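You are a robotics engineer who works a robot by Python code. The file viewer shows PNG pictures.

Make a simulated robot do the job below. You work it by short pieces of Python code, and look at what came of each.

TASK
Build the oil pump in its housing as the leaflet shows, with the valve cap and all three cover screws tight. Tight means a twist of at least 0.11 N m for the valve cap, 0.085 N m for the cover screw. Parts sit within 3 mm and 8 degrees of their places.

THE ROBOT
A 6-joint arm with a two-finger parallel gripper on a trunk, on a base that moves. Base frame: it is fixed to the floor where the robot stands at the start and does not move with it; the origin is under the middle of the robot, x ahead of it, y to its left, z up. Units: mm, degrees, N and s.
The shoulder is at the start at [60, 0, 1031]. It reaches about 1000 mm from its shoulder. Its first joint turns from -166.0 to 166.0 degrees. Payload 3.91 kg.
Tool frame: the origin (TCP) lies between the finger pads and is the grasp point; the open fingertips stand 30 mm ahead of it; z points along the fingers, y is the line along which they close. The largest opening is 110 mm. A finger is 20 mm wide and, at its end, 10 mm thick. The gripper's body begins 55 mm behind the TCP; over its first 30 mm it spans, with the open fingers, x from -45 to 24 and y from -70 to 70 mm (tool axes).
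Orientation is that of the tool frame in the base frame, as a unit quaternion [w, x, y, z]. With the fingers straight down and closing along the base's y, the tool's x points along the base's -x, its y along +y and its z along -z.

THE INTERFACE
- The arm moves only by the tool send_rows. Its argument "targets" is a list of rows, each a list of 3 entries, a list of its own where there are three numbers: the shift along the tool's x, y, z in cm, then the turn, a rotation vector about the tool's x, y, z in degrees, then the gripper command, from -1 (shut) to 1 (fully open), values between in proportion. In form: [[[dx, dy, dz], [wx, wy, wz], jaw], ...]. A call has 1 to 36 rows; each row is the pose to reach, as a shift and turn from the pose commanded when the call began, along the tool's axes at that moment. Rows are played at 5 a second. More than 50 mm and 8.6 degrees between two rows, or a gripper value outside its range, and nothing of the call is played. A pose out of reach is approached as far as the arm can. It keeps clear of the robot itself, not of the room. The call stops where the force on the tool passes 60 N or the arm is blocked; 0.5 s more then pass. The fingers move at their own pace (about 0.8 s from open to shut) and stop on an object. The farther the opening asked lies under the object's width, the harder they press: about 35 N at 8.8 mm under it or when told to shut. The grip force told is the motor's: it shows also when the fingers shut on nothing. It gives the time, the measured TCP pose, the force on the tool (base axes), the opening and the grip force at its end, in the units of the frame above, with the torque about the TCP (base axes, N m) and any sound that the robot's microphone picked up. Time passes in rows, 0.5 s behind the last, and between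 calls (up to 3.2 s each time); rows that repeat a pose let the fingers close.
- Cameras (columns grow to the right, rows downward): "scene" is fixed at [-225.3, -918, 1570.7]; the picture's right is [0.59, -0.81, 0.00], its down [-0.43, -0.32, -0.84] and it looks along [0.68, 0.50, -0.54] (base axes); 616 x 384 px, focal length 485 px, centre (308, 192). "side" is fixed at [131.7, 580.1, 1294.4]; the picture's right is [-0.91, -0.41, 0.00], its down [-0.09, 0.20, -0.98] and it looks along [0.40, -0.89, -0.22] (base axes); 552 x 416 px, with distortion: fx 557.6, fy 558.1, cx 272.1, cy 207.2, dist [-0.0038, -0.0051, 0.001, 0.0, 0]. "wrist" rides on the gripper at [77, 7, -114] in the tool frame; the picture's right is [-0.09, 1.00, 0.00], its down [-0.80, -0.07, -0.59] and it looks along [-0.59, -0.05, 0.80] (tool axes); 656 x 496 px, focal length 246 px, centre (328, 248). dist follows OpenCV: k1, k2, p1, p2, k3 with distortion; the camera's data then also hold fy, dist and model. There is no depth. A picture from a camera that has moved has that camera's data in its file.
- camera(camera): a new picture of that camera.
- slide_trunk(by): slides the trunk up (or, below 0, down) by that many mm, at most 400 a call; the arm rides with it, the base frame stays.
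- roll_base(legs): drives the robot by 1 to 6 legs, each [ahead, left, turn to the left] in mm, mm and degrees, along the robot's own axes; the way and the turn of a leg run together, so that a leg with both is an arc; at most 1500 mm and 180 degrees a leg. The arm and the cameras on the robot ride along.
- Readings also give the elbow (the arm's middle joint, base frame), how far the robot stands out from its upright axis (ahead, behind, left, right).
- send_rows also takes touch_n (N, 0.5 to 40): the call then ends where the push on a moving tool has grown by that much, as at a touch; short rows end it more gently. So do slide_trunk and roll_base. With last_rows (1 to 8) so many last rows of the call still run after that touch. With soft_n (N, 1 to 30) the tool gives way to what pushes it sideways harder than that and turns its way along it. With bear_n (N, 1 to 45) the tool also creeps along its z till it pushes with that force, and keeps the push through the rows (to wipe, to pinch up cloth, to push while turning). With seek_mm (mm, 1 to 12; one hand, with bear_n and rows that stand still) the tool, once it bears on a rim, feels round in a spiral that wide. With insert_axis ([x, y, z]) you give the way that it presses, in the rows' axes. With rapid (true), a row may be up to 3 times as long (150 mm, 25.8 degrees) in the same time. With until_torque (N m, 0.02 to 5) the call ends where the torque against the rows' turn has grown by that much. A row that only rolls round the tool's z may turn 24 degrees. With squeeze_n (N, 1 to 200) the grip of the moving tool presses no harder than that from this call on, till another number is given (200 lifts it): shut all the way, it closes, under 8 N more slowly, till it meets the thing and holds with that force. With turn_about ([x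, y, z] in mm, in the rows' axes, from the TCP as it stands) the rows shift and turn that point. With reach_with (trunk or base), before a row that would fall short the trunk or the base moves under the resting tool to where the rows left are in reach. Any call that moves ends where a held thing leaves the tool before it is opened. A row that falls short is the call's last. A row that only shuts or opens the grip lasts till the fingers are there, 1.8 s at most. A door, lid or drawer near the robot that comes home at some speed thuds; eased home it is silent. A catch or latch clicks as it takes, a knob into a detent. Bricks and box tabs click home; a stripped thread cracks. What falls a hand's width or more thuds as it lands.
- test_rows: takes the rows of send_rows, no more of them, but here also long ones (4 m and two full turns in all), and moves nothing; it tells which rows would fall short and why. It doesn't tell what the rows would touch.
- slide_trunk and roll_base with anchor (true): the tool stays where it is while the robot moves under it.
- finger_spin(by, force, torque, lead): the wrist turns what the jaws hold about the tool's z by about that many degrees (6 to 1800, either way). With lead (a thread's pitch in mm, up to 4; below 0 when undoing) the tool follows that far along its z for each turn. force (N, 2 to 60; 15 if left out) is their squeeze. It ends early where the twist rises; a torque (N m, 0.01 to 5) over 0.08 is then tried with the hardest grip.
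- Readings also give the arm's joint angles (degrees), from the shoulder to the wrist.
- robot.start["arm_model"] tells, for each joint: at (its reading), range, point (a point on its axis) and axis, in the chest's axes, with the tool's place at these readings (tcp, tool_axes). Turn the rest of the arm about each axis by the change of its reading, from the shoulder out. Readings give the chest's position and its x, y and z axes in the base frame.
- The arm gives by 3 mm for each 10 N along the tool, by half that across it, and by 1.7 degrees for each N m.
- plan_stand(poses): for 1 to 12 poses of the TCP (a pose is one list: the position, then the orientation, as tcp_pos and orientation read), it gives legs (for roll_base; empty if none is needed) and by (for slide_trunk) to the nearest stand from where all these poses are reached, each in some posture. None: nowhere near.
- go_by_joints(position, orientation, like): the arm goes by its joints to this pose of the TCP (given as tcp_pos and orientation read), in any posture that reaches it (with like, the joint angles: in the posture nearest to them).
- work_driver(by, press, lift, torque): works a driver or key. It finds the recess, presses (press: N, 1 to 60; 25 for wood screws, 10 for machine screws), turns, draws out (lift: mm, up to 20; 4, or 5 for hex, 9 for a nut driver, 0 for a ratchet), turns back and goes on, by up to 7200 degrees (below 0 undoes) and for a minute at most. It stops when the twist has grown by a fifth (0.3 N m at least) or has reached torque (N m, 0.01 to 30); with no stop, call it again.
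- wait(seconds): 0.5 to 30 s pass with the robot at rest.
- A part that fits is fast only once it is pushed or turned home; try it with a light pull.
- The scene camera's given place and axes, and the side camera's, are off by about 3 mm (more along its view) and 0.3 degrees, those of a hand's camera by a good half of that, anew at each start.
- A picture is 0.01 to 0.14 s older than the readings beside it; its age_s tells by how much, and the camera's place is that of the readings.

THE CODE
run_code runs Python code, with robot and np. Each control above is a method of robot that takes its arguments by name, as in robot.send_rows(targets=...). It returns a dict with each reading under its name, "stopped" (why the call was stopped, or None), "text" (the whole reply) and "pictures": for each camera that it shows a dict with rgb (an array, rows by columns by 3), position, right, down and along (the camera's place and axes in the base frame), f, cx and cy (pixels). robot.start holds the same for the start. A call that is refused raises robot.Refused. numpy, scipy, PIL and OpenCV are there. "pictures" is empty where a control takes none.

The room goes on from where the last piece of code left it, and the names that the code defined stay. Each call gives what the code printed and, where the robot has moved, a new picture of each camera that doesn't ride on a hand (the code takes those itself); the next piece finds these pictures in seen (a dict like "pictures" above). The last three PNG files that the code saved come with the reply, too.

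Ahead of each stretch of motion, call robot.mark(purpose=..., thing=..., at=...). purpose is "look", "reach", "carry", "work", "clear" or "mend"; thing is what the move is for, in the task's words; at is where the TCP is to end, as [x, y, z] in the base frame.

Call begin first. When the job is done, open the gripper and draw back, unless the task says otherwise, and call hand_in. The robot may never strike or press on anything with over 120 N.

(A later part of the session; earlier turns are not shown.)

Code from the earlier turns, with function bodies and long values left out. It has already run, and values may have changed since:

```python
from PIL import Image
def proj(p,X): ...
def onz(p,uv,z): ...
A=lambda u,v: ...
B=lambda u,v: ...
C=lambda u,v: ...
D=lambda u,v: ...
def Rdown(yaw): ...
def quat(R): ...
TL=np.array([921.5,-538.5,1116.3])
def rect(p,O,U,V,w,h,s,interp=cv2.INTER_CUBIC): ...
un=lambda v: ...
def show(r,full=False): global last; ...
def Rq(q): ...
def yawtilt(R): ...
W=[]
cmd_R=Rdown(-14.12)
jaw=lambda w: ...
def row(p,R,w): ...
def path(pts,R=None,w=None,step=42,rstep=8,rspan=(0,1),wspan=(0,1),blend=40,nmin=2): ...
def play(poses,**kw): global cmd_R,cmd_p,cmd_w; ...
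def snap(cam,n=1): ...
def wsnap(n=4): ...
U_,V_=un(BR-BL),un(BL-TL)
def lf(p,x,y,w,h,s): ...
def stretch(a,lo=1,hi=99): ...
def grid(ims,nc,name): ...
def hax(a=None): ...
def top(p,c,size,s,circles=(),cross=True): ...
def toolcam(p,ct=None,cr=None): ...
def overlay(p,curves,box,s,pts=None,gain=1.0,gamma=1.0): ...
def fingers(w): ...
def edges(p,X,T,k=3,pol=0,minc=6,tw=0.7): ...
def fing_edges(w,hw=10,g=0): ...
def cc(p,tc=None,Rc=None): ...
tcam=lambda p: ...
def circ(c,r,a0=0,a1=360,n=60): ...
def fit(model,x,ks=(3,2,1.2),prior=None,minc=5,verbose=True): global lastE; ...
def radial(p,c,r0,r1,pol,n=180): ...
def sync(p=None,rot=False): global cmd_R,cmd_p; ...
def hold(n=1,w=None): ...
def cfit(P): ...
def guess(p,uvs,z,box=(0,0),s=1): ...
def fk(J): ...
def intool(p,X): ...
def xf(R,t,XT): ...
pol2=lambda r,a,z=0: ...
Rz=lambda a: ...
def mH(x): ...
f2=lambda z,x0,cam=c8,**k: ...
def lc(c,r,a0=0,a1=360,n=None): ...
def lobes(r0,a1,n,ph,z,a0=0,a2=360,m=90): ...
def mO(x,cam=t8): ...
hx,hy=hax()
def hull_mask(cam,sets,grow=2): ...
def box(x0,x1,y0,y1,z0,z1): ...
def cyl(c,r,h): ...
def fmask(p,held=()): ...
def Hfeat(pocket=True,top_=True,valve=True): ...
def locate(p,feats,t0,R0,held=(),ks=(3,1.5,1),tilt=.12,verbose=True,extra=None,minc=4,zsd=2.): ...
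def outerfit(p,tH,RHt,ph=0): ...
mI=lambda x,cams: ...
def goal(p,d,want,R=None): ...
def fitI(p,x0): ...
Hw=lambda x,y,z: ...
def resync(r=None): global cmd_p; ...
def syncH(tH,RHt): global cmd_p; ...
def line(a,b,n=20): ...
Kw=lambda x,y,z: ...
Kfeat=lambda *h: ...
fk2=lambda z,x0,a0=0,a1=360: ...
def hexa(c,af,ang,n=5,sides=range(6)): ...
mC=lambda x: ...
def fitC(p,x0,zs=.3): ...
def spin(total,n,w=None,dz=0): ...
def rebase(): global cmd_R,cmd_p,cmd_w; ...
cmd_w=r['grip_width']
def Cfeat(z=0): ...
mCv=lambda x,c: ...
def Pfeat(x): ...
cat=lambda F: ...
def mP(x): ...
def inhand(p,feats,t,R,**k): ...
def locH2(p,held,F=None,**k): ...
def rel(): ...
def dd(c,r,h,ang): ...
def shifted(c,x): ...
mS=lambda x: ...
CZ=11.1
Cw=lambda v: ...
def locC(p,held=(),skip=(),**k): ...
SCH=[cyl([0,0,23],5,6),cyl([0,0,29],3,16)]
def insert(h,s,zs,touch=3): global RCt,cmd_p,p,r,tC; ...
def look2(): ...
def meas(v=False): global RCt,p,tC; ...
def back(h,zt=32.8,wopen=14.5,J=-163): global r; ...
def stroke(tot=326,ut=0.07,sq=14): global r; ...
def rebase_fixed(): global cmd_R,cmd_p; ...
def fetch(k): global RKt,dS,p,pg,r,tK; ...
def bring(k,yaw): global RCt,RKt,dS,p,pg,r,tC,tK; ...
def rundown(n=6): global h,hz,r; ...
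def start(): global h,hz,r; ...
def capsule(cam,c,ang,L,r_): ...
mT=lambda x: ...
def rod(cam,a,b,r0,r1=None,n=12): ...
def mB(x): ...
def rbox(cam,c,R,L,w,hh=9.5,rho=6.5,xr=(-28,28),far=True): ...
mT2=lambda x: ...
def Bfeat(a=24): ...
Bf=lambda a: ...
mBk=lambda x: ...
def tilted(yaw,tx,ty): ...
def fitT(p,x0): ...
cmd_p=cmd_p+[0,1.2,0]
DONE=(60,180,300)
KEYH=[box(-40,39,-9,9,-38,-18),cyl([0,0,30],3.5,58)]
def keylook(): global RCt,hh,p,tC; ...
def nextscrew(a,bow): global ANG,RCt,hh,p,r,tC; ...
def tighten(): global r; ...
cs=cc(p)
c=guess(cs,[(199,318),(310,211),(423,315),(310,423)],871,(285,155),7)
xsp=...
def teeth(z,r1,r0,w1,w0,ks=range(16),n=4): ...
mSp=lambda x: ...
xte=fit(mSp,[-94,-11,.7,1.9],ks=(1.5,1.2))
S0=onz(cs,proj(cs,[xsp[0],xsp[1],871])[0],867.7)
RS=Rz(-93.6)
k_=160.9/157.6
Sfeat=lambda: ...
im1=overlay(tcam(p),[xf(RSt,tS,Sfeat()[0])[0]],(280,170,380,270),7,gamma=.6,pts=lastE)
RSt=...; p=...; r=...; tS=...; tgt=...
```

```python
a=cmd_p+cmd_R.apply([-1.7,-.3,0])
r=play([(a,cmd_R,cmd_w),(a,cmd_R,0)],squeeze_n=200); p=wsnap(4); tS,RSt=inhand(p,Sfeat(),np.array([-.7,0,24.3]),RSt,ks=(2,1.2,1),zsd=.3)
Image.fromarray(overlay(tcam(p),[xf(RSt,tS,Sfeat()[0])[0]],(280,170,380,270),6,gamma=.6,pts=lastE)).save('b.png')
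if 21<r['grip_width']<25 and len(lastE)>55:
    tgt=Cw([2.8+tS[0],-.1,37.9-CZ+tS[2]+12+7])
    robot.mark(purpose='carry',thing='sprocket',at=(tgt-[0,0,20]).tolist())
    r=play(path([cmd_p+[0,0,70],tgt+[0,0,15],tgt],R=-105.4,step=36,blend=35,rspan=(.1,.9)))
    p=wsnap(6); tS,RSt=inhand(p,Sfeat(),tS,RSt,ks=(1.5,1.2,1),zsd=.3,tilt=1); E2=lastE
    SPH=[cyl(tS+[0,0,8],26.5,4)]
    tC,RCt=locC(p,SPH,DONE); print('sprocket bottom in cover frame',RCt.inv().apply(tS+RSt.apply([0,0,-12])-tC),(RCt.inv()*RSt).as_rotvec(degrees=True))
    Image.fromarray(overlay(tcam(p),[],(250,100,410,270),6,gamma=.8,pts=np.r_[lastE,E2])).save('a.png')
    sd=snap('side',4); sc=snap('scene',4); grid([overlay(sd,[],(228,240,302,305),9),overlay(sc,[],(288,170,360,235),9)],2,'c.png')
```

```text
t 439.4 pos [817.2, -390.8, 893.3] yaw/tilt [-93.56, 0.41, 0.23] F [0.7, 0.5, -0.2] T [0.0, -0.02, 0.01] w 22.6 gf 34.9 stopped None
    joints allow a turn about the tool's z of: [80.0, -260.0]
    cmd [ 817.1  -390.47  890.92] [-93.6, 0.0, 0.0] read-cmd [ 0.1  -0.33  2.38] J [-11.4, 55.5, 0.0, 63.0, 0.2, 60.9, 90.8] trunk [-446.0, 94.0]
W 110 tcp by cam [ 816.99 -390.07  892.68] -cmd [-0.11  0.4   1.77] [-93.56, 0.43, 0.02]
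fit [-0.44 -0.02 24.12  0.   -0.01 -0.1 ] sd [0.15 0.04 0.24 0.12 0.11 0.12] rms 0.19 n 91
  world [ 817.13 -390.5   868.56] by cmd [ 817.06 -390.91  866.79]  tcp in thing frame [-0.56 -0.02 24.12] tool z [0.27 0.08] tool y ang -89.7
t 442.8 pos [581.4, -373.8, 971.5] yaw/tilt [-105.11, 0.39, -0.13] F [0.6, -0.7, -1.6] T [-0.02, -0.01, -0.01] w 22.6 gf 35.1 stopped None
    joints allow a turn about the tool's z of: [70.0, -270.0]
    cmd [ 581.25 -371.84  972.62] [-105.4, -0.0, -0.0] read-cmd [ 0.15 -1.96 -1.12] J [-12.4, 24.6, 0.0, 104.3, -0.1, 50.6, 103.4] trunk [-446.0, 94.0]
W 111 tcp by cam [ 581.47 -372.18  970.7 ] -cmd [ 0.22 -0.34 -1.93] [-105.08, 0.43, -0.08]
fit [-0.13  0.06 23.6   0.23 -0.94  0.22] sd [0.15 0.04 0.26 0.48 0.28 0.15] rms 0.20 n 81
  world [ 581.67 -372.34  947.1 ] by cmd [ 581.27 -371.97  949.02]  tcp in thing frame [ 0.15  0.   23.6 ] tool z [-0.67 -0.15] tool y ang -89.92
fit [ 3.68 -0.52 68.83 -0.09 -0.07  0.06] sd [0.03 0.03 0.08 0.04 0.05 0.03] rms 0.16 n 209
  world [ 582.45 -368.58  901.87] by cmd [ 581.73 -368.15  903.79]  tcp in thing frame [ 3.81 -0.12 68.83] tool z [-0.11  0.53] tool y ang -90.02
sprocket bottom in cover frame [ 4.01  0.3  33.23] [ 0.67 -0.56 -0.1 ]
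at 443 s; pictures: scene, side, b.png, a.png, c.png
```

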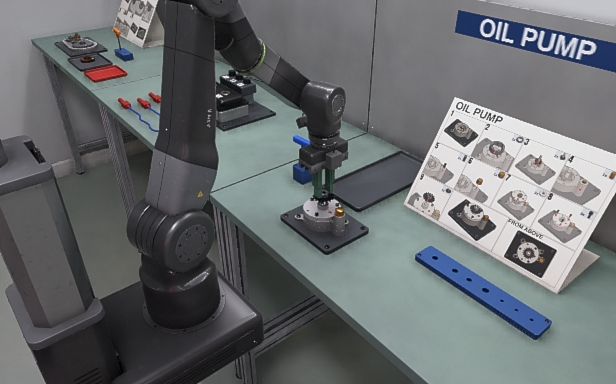

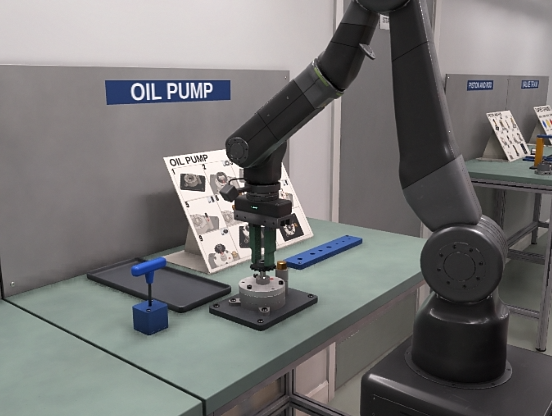

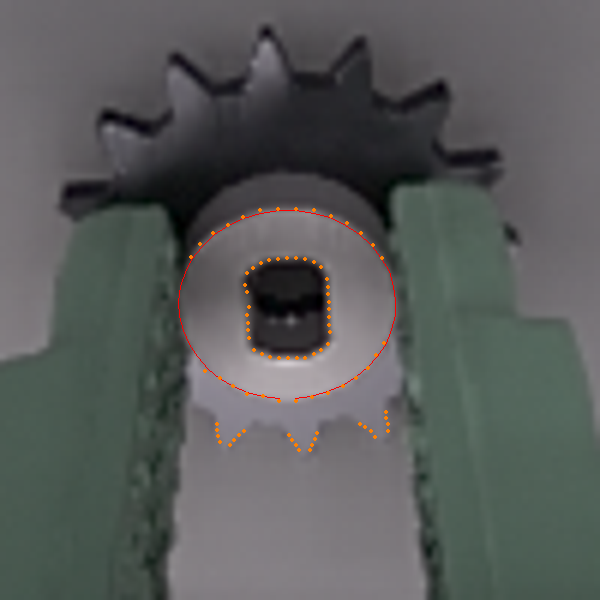

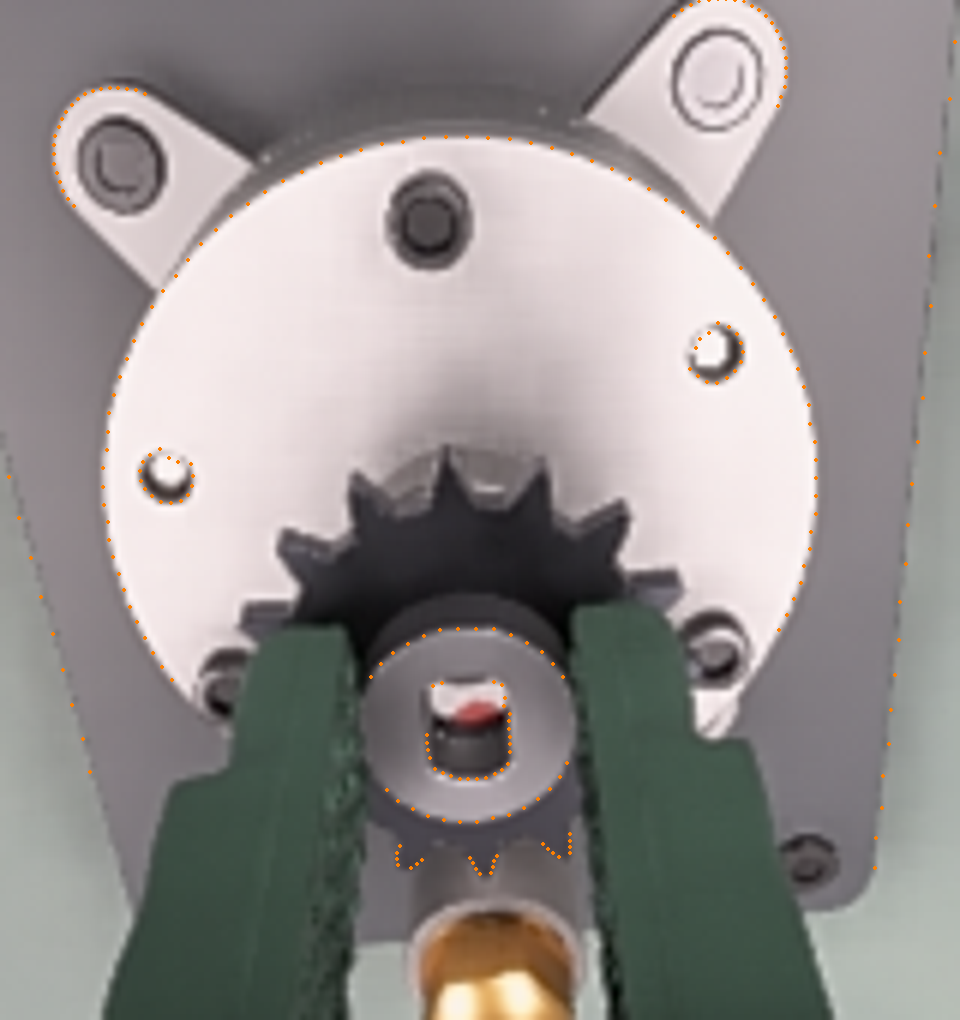

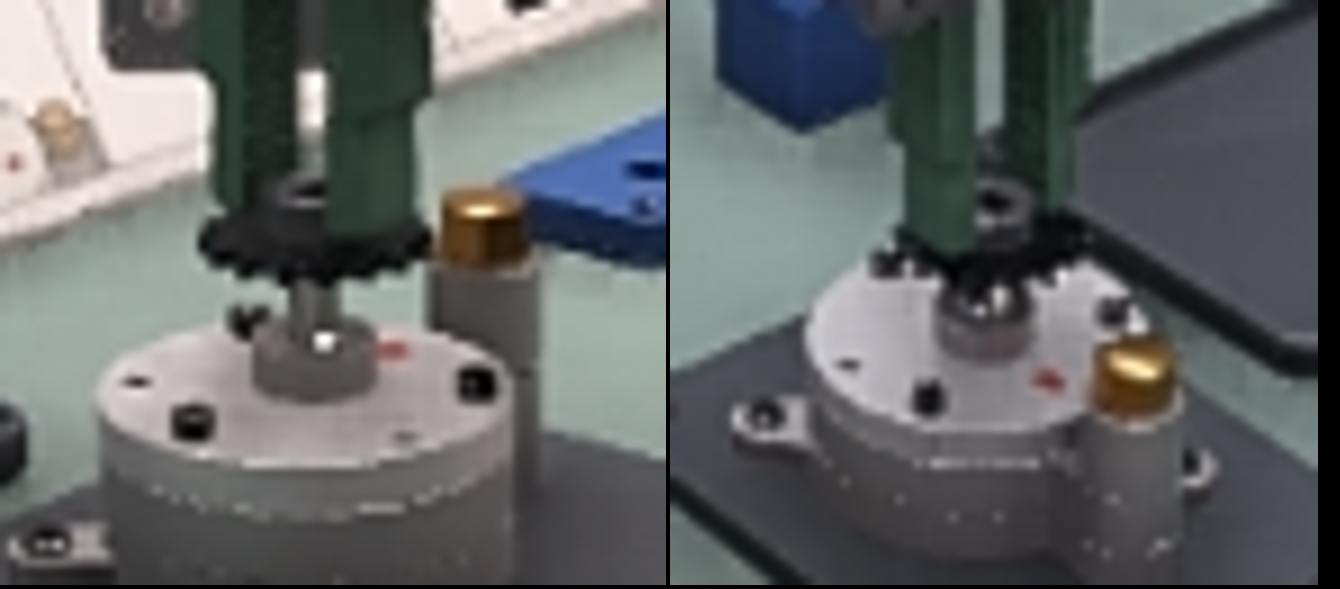

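```python
a=cmd_p-hx*1.15-hy*.35; z0=cmd_p[2]; b0=68.83
r=play([(a+[0,0,-z],cmd_R,0) for z in (1.5,3.8,5.6,7.2,9.5,12.5,15.5,18,20,21.5,23)],touch_n=4)
def sprk():
    global p,tS,RSt,tC,RCt
    p=wsnap(6); tS,RSt=inhand(p,Sfeat(),tS,RSt,ks=(1.5,1.2,1),zsd=.3,tilt=1,verbose=False)
    tC,RCt=locC(p,SPH,DONE); print('in hand',tS,'sprocket bottom in cover frame',RCt.inv().apply(tS+RSt.apply([0,0,-12])-tC),(RCt.inv()*RSt).as_rotvec(degrees=True))
    Image.fromarray(overlay(tcam(p),[],(250,110,410,280),5,gamma=.8)).save('a.png')
    sd=snap('side',4); sc=snap('scene',4); grid([overlay(sd,[],(228,240,302,305),9),overlay(sc,[],(288,170,360,235),9)],2,'c.png')
sprk()
if r['stopped']: cmd_p[2]=z0-(b0-RCt.inv().apply(-tC)[2])
```

```text
t 445.3 pos [582.4, -372.0, 954.1] yaw/tilt [-105.11, 0.39, -0.13] F [0.4, -0.1, -0.3] T [-0.01, 0.02, -0.03] w 22.6 gf 35.1 stopped stopped in row 10: the force on the tool changed by as much as was asked; the commanded pose now lies on the row's line, as far along as the tool got
    joints allow a turn about the tool's z of: [70.0, -270.0] | stopped in row 10: the force on the tool changed by as much as was asked; the commanded pose now lies on the row's line, as far along as the tool got
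    cmd [ 581.21 -370.64  949.62] [-105.4, -0.0, -0.0] read-cmd [ 1.19 -1.36  4.48] J [-12.6, 26.7, 0.0, 105.3, -0.1, 47.7, 103.6] trunk [-446.0, 94.0]
W 112 tcp by cam [ 581.44 -370.84  954.49] -cmd [ 0.22 -0.2   4.87] [-105.19, 0.38, -0.13]
fit [ 2.43 -0.6  51.04 -0.03 -0.06 -0.03] sd [0.02 0.03 0.07 0.04 0.05 0.03] rms 0.16 n 203
  world [ 581.83 -368.45  903.45] by cmd [ 581.28 -368.13  898.59]  tcp in thing frame [ 2.47  0.21 51.04] tool z [-0.04  0.44] tool y ang -90.04
in hand [ 0.02  0.21 23.21] sprocket bottom in cover frame [ 2.4   0.54 15.83] [-0.31  0.18 -0.19]
at 445 s; pictures: scene, side, a.png, c.png
```

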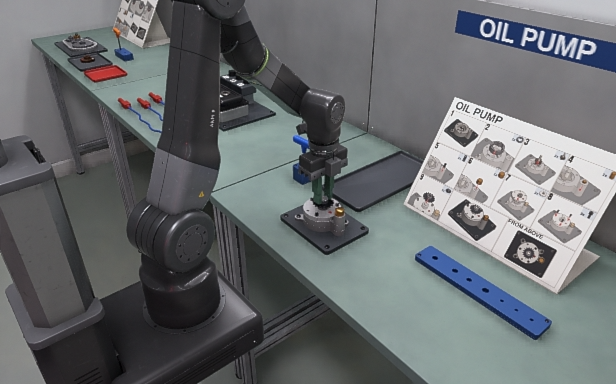

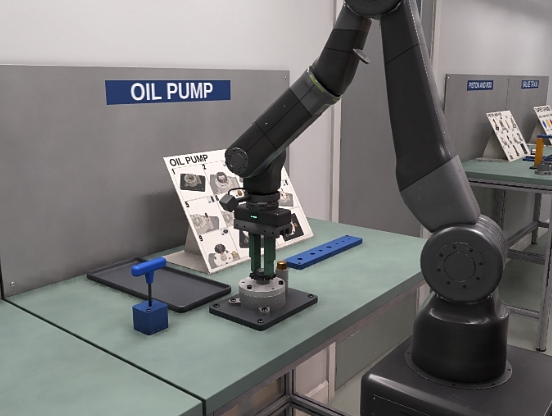

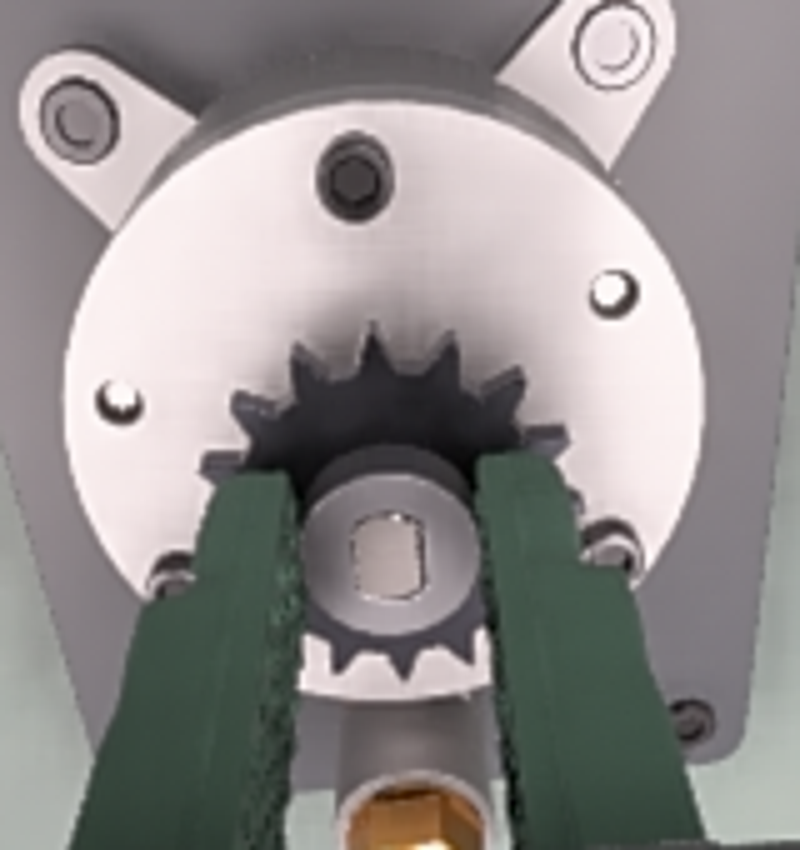

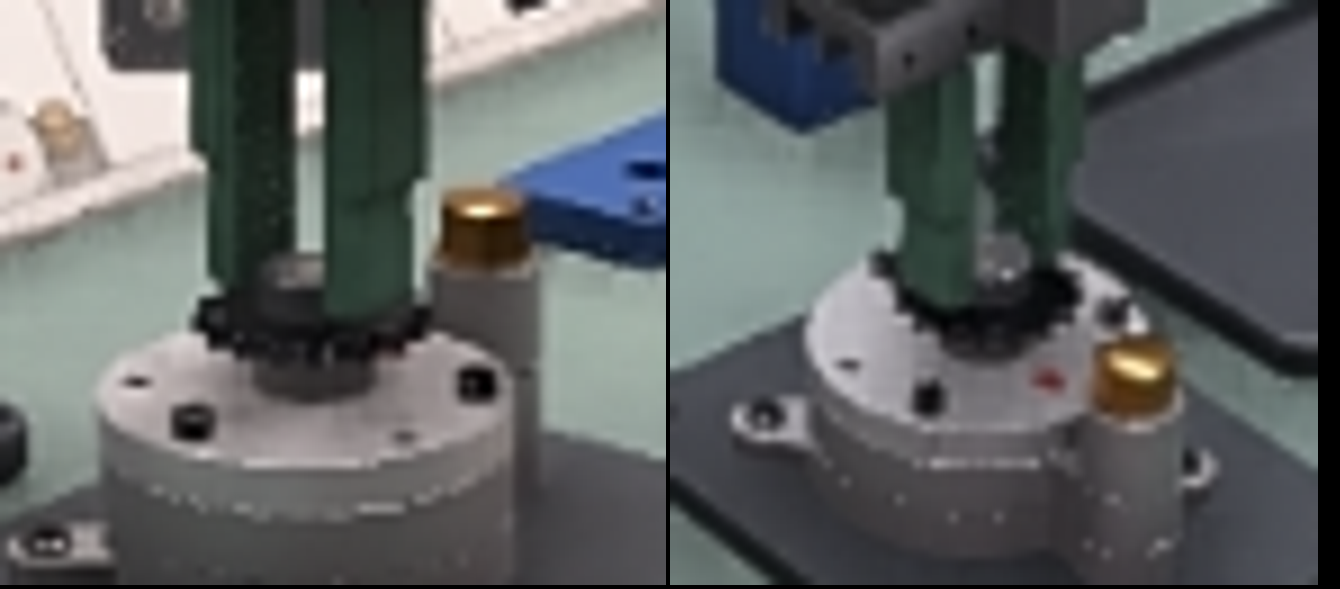

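```python
robot.mark(purpose='work',thing='sprocket',at=cmd_p.tolist())
b0=RCt.inv().apply(-tC)[2]
r=play(hold(5),bear_n=20)
sprk()
```

```text
t 446.5 pos [582.2, -371.8, 953.9] yaw/tilt [-104.95, 0.71, -0.18] F [-0.1, -0.4, 18.9] T [-0.05, 0.04, -0.01] w 22.5 gf 34.9 stopped None
    mean force: [0.02, -0.78, 17.07] | joints allow a turn about the tool's z of: [70.0, -270.0]
    cmd [ 581.21 -370.64  954.83] [-105.4, -0.0, -0.0] read-cmd [ 0.99 -1.16 -0.93] J [-12.6, 26.7, 0.0, 105.4, -0.3, 47.2, 103.7] trunk [-446.0, 94.0]
W 113 tcp by cam [ 582.32 -371.74  954.43] -cmd [ 1.11 -1.11 -0.4 ] [-105.0, 0.61, -0.24]
fit [ 2.28 -0.65 50.8  -0.12 -0.03  0.09] sd [0.02 0.03 0.07 0.04 0.05 0.03] rms 0.16 n 209
  world [ 582.82 -369.59  903.62] by cmd [ 581.19 -368.26  904.03]  tcp in thing frame [ 2.24 -0.03 50.81] tool z [0.05 0.77] tool y ang -89.97
in hand [ 0.35  0.2  22.81] sprocket bottom in cover frame [ 1.91  0.53 16.01] [ 0.26 -0.05 -0.12]
at 447 s; pictures: scene, side, a.png, c.png
```

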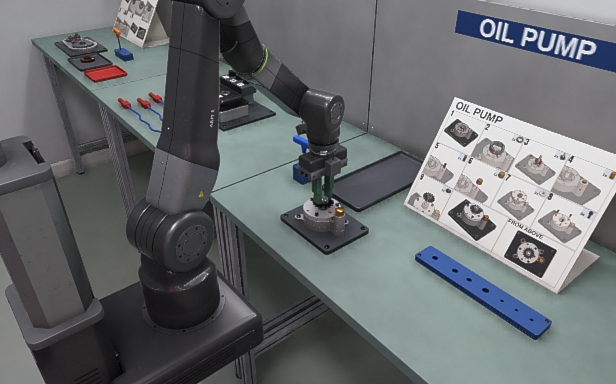

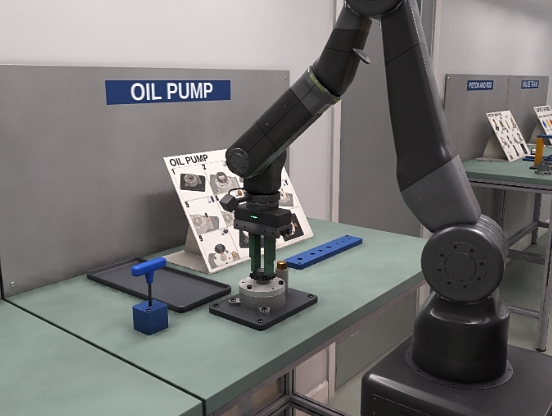

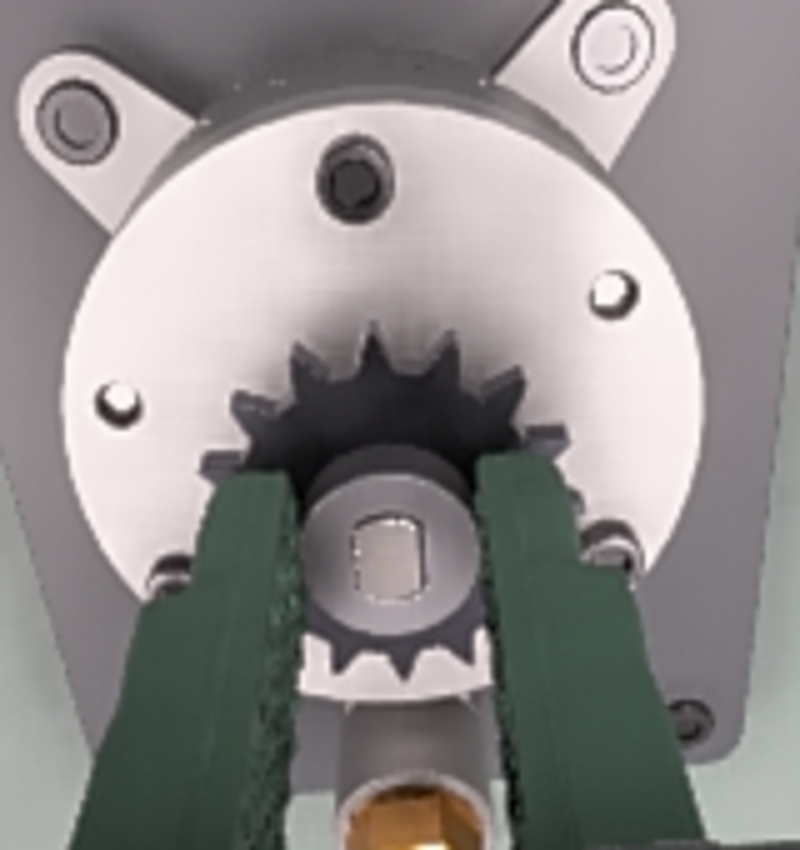

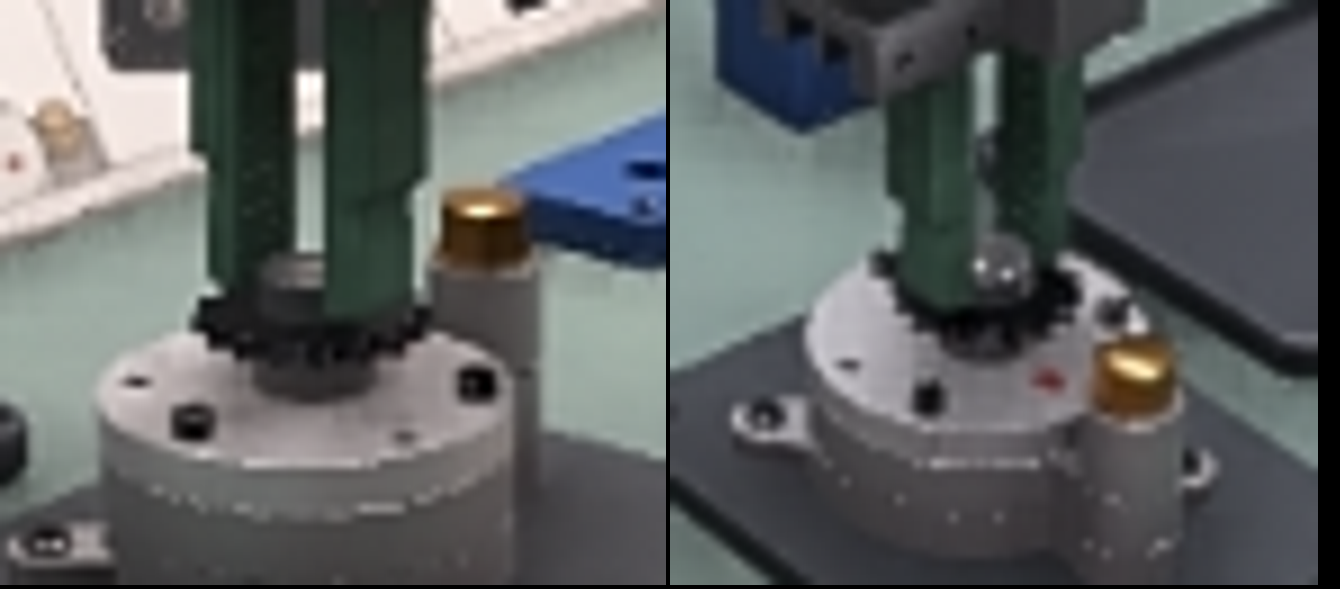

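```python
ims=[]
for i in (12,13,18,19,25,26,31,32):
    c_=cc(W[i]); ims.append(rect(c_,TL+V_*205+U_*150,U_,V_,70,70,5))
grid(ims,4,'a.png')
```

```text
at 447 s; pictures: a.png
```

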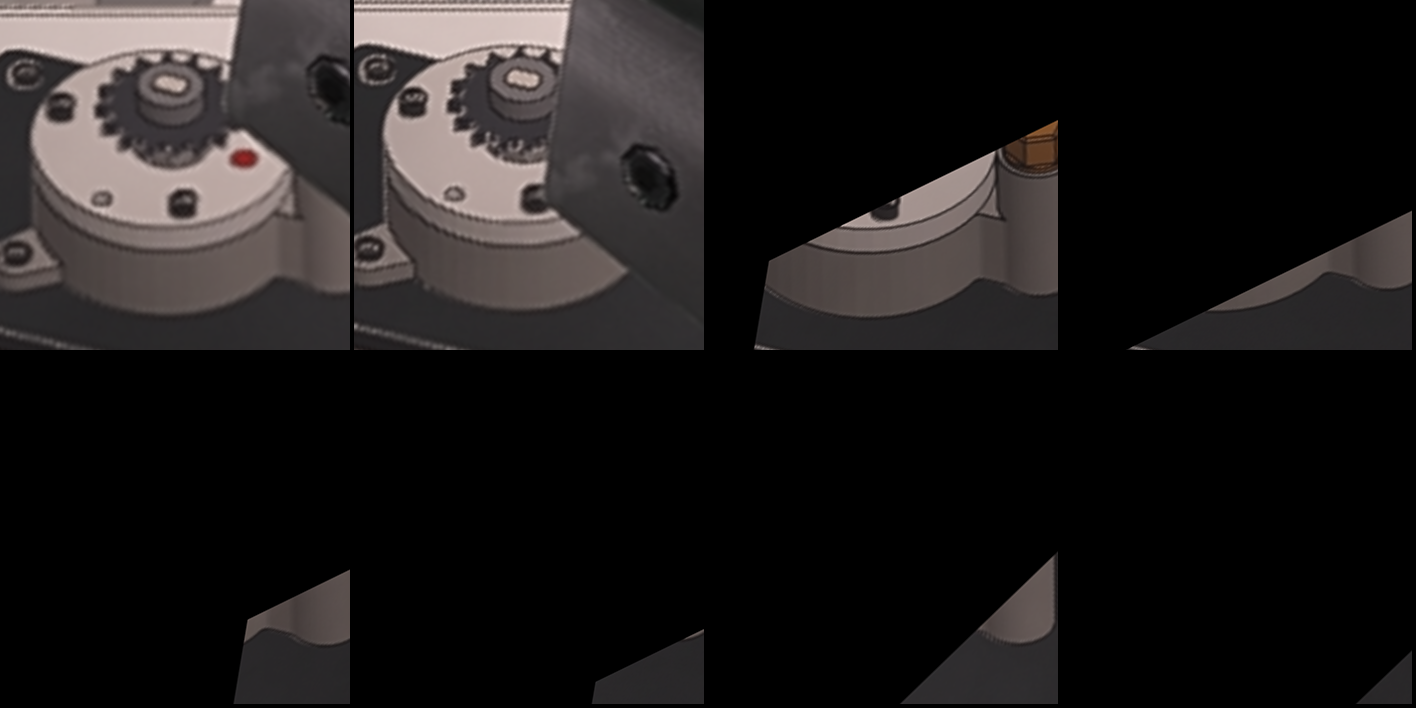

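```python
end=cmd_p+[0,0,125]
robot.mark(purpose='clear',thing='sprocket',at=end.tolist())
r=play(hold(1,40))
r=play(path([end],w=80,step=35,wspan=(.3,1)))
p=wsnap(8); tC,RCt=locC(p,(),DONE)
xf_=fit(lambda x:[(tcam(p),*xf(RCt,tC,xf(Rz(x[2]),[x[0],x[1],27],cat(Sfeat()[:1]+[teeth(-8.45,25,22.5,.83,1.75,(-2,-1,0,1,2))]))),0)],[2.8,0,0],ks=(1.5,1.2))
sd=snap('side',6); sc=snap('scene',6)
grid([overlay(tcam(p),[],(270,90,380,200),6,gamma=.8),overlay(sd,[],(222,250,302,325),8.5),overlay(sc,[],(285,180,360,250),9),overlay(sc,[],(275,128,345,190),9)],2,'a.png')
```

```text
t 448.2 pos [582.8, -371.6, 954.3] yaw/tilt [-105.02, 0.62, -0.25] F [-0.6, 1.3, -0.9] T [0.03, 0.01, 0.0] w 39.5 gf 0.0 stopped None
    mean force: [-0.76, -0.2, 0.59] | joints allow a turn about the tool's z of: [70.0, -270.0]
    cmd [ 581.21 -370.64  954.83] [-105.4, -0.0, -0.0] read-cmd [ 1.59 -0.96 -0.53] J [-12.7, 26.6, 0.0, 105.3, -0.3, 47.6, 103.8] trunk [-445.0, 95.0]
t 449.6 pos [580.5, -370.6, 1072.1] yaw/tilt [-105.02, 0.62, -0.25] F [-0.5, -0.4, 0.1] T [-0.01, 0.01, -0.03] w 79.8 gf 0.0 stopped None
    joints allow a turn about the tool's z of: [60.0, -270.0]
    cmd [ 581.21 -370.64 1079.83] [-105.4, -0.0, -0.0] read-cmd [-0.71  0.04 -7.73] J [-12.8, 15.5, 0.0, 96.5, -0.2, 67.5, 103.8] trunk [-445.0, 95.0]
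W 114 tcp by cam [ 580.43 -370.49 1072.13] -cmd [-0.79  0.15 -7.7 ] [-105.11, 0.38, -0.24]
fit [  1.95  -0.53 168.23  -0.03  -0.06  -0.01] sd [0.04 0.04 0.13 0.06 0.05 0.04] rms 0.18 n 253
  world [ 581.53 -369.16  903.89] by cmd [ 581.22 -368.61  911.6 ]  tcp in thing frame [  1.74  -0.81 168.23] tool z [0.07 0.46] tool y ang -89.98
fit [ 2.7   0.31 -0.13] sd [0.06 0.06 0.19] rms 0.19 n 80
at 450 s; pictures: scene, side, a.png
```

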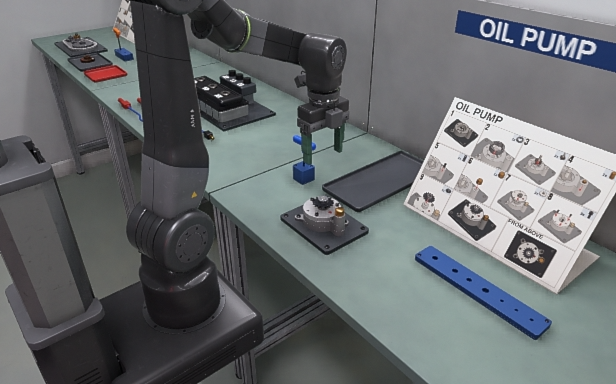

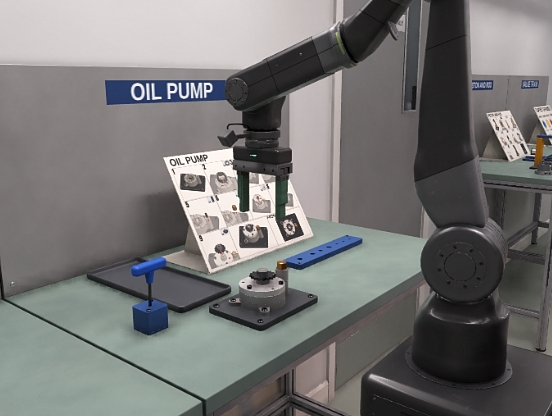

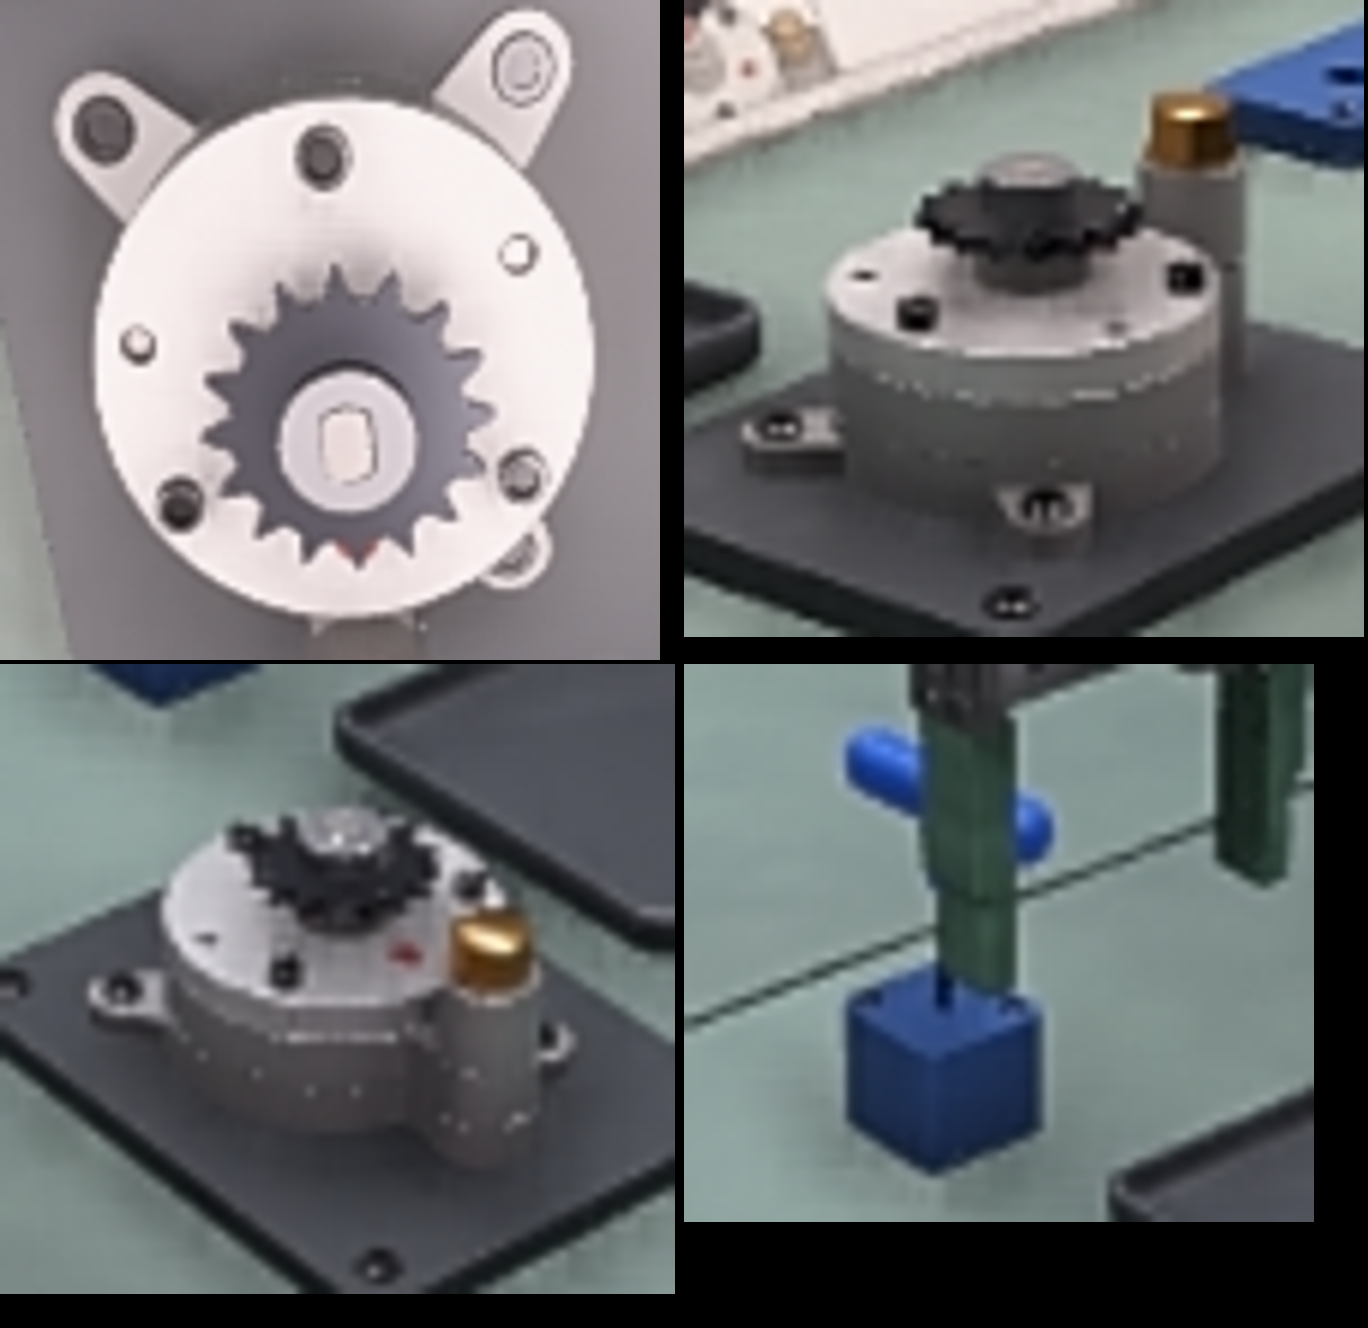

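Request:
hand_in()

```text
Handed in.
```

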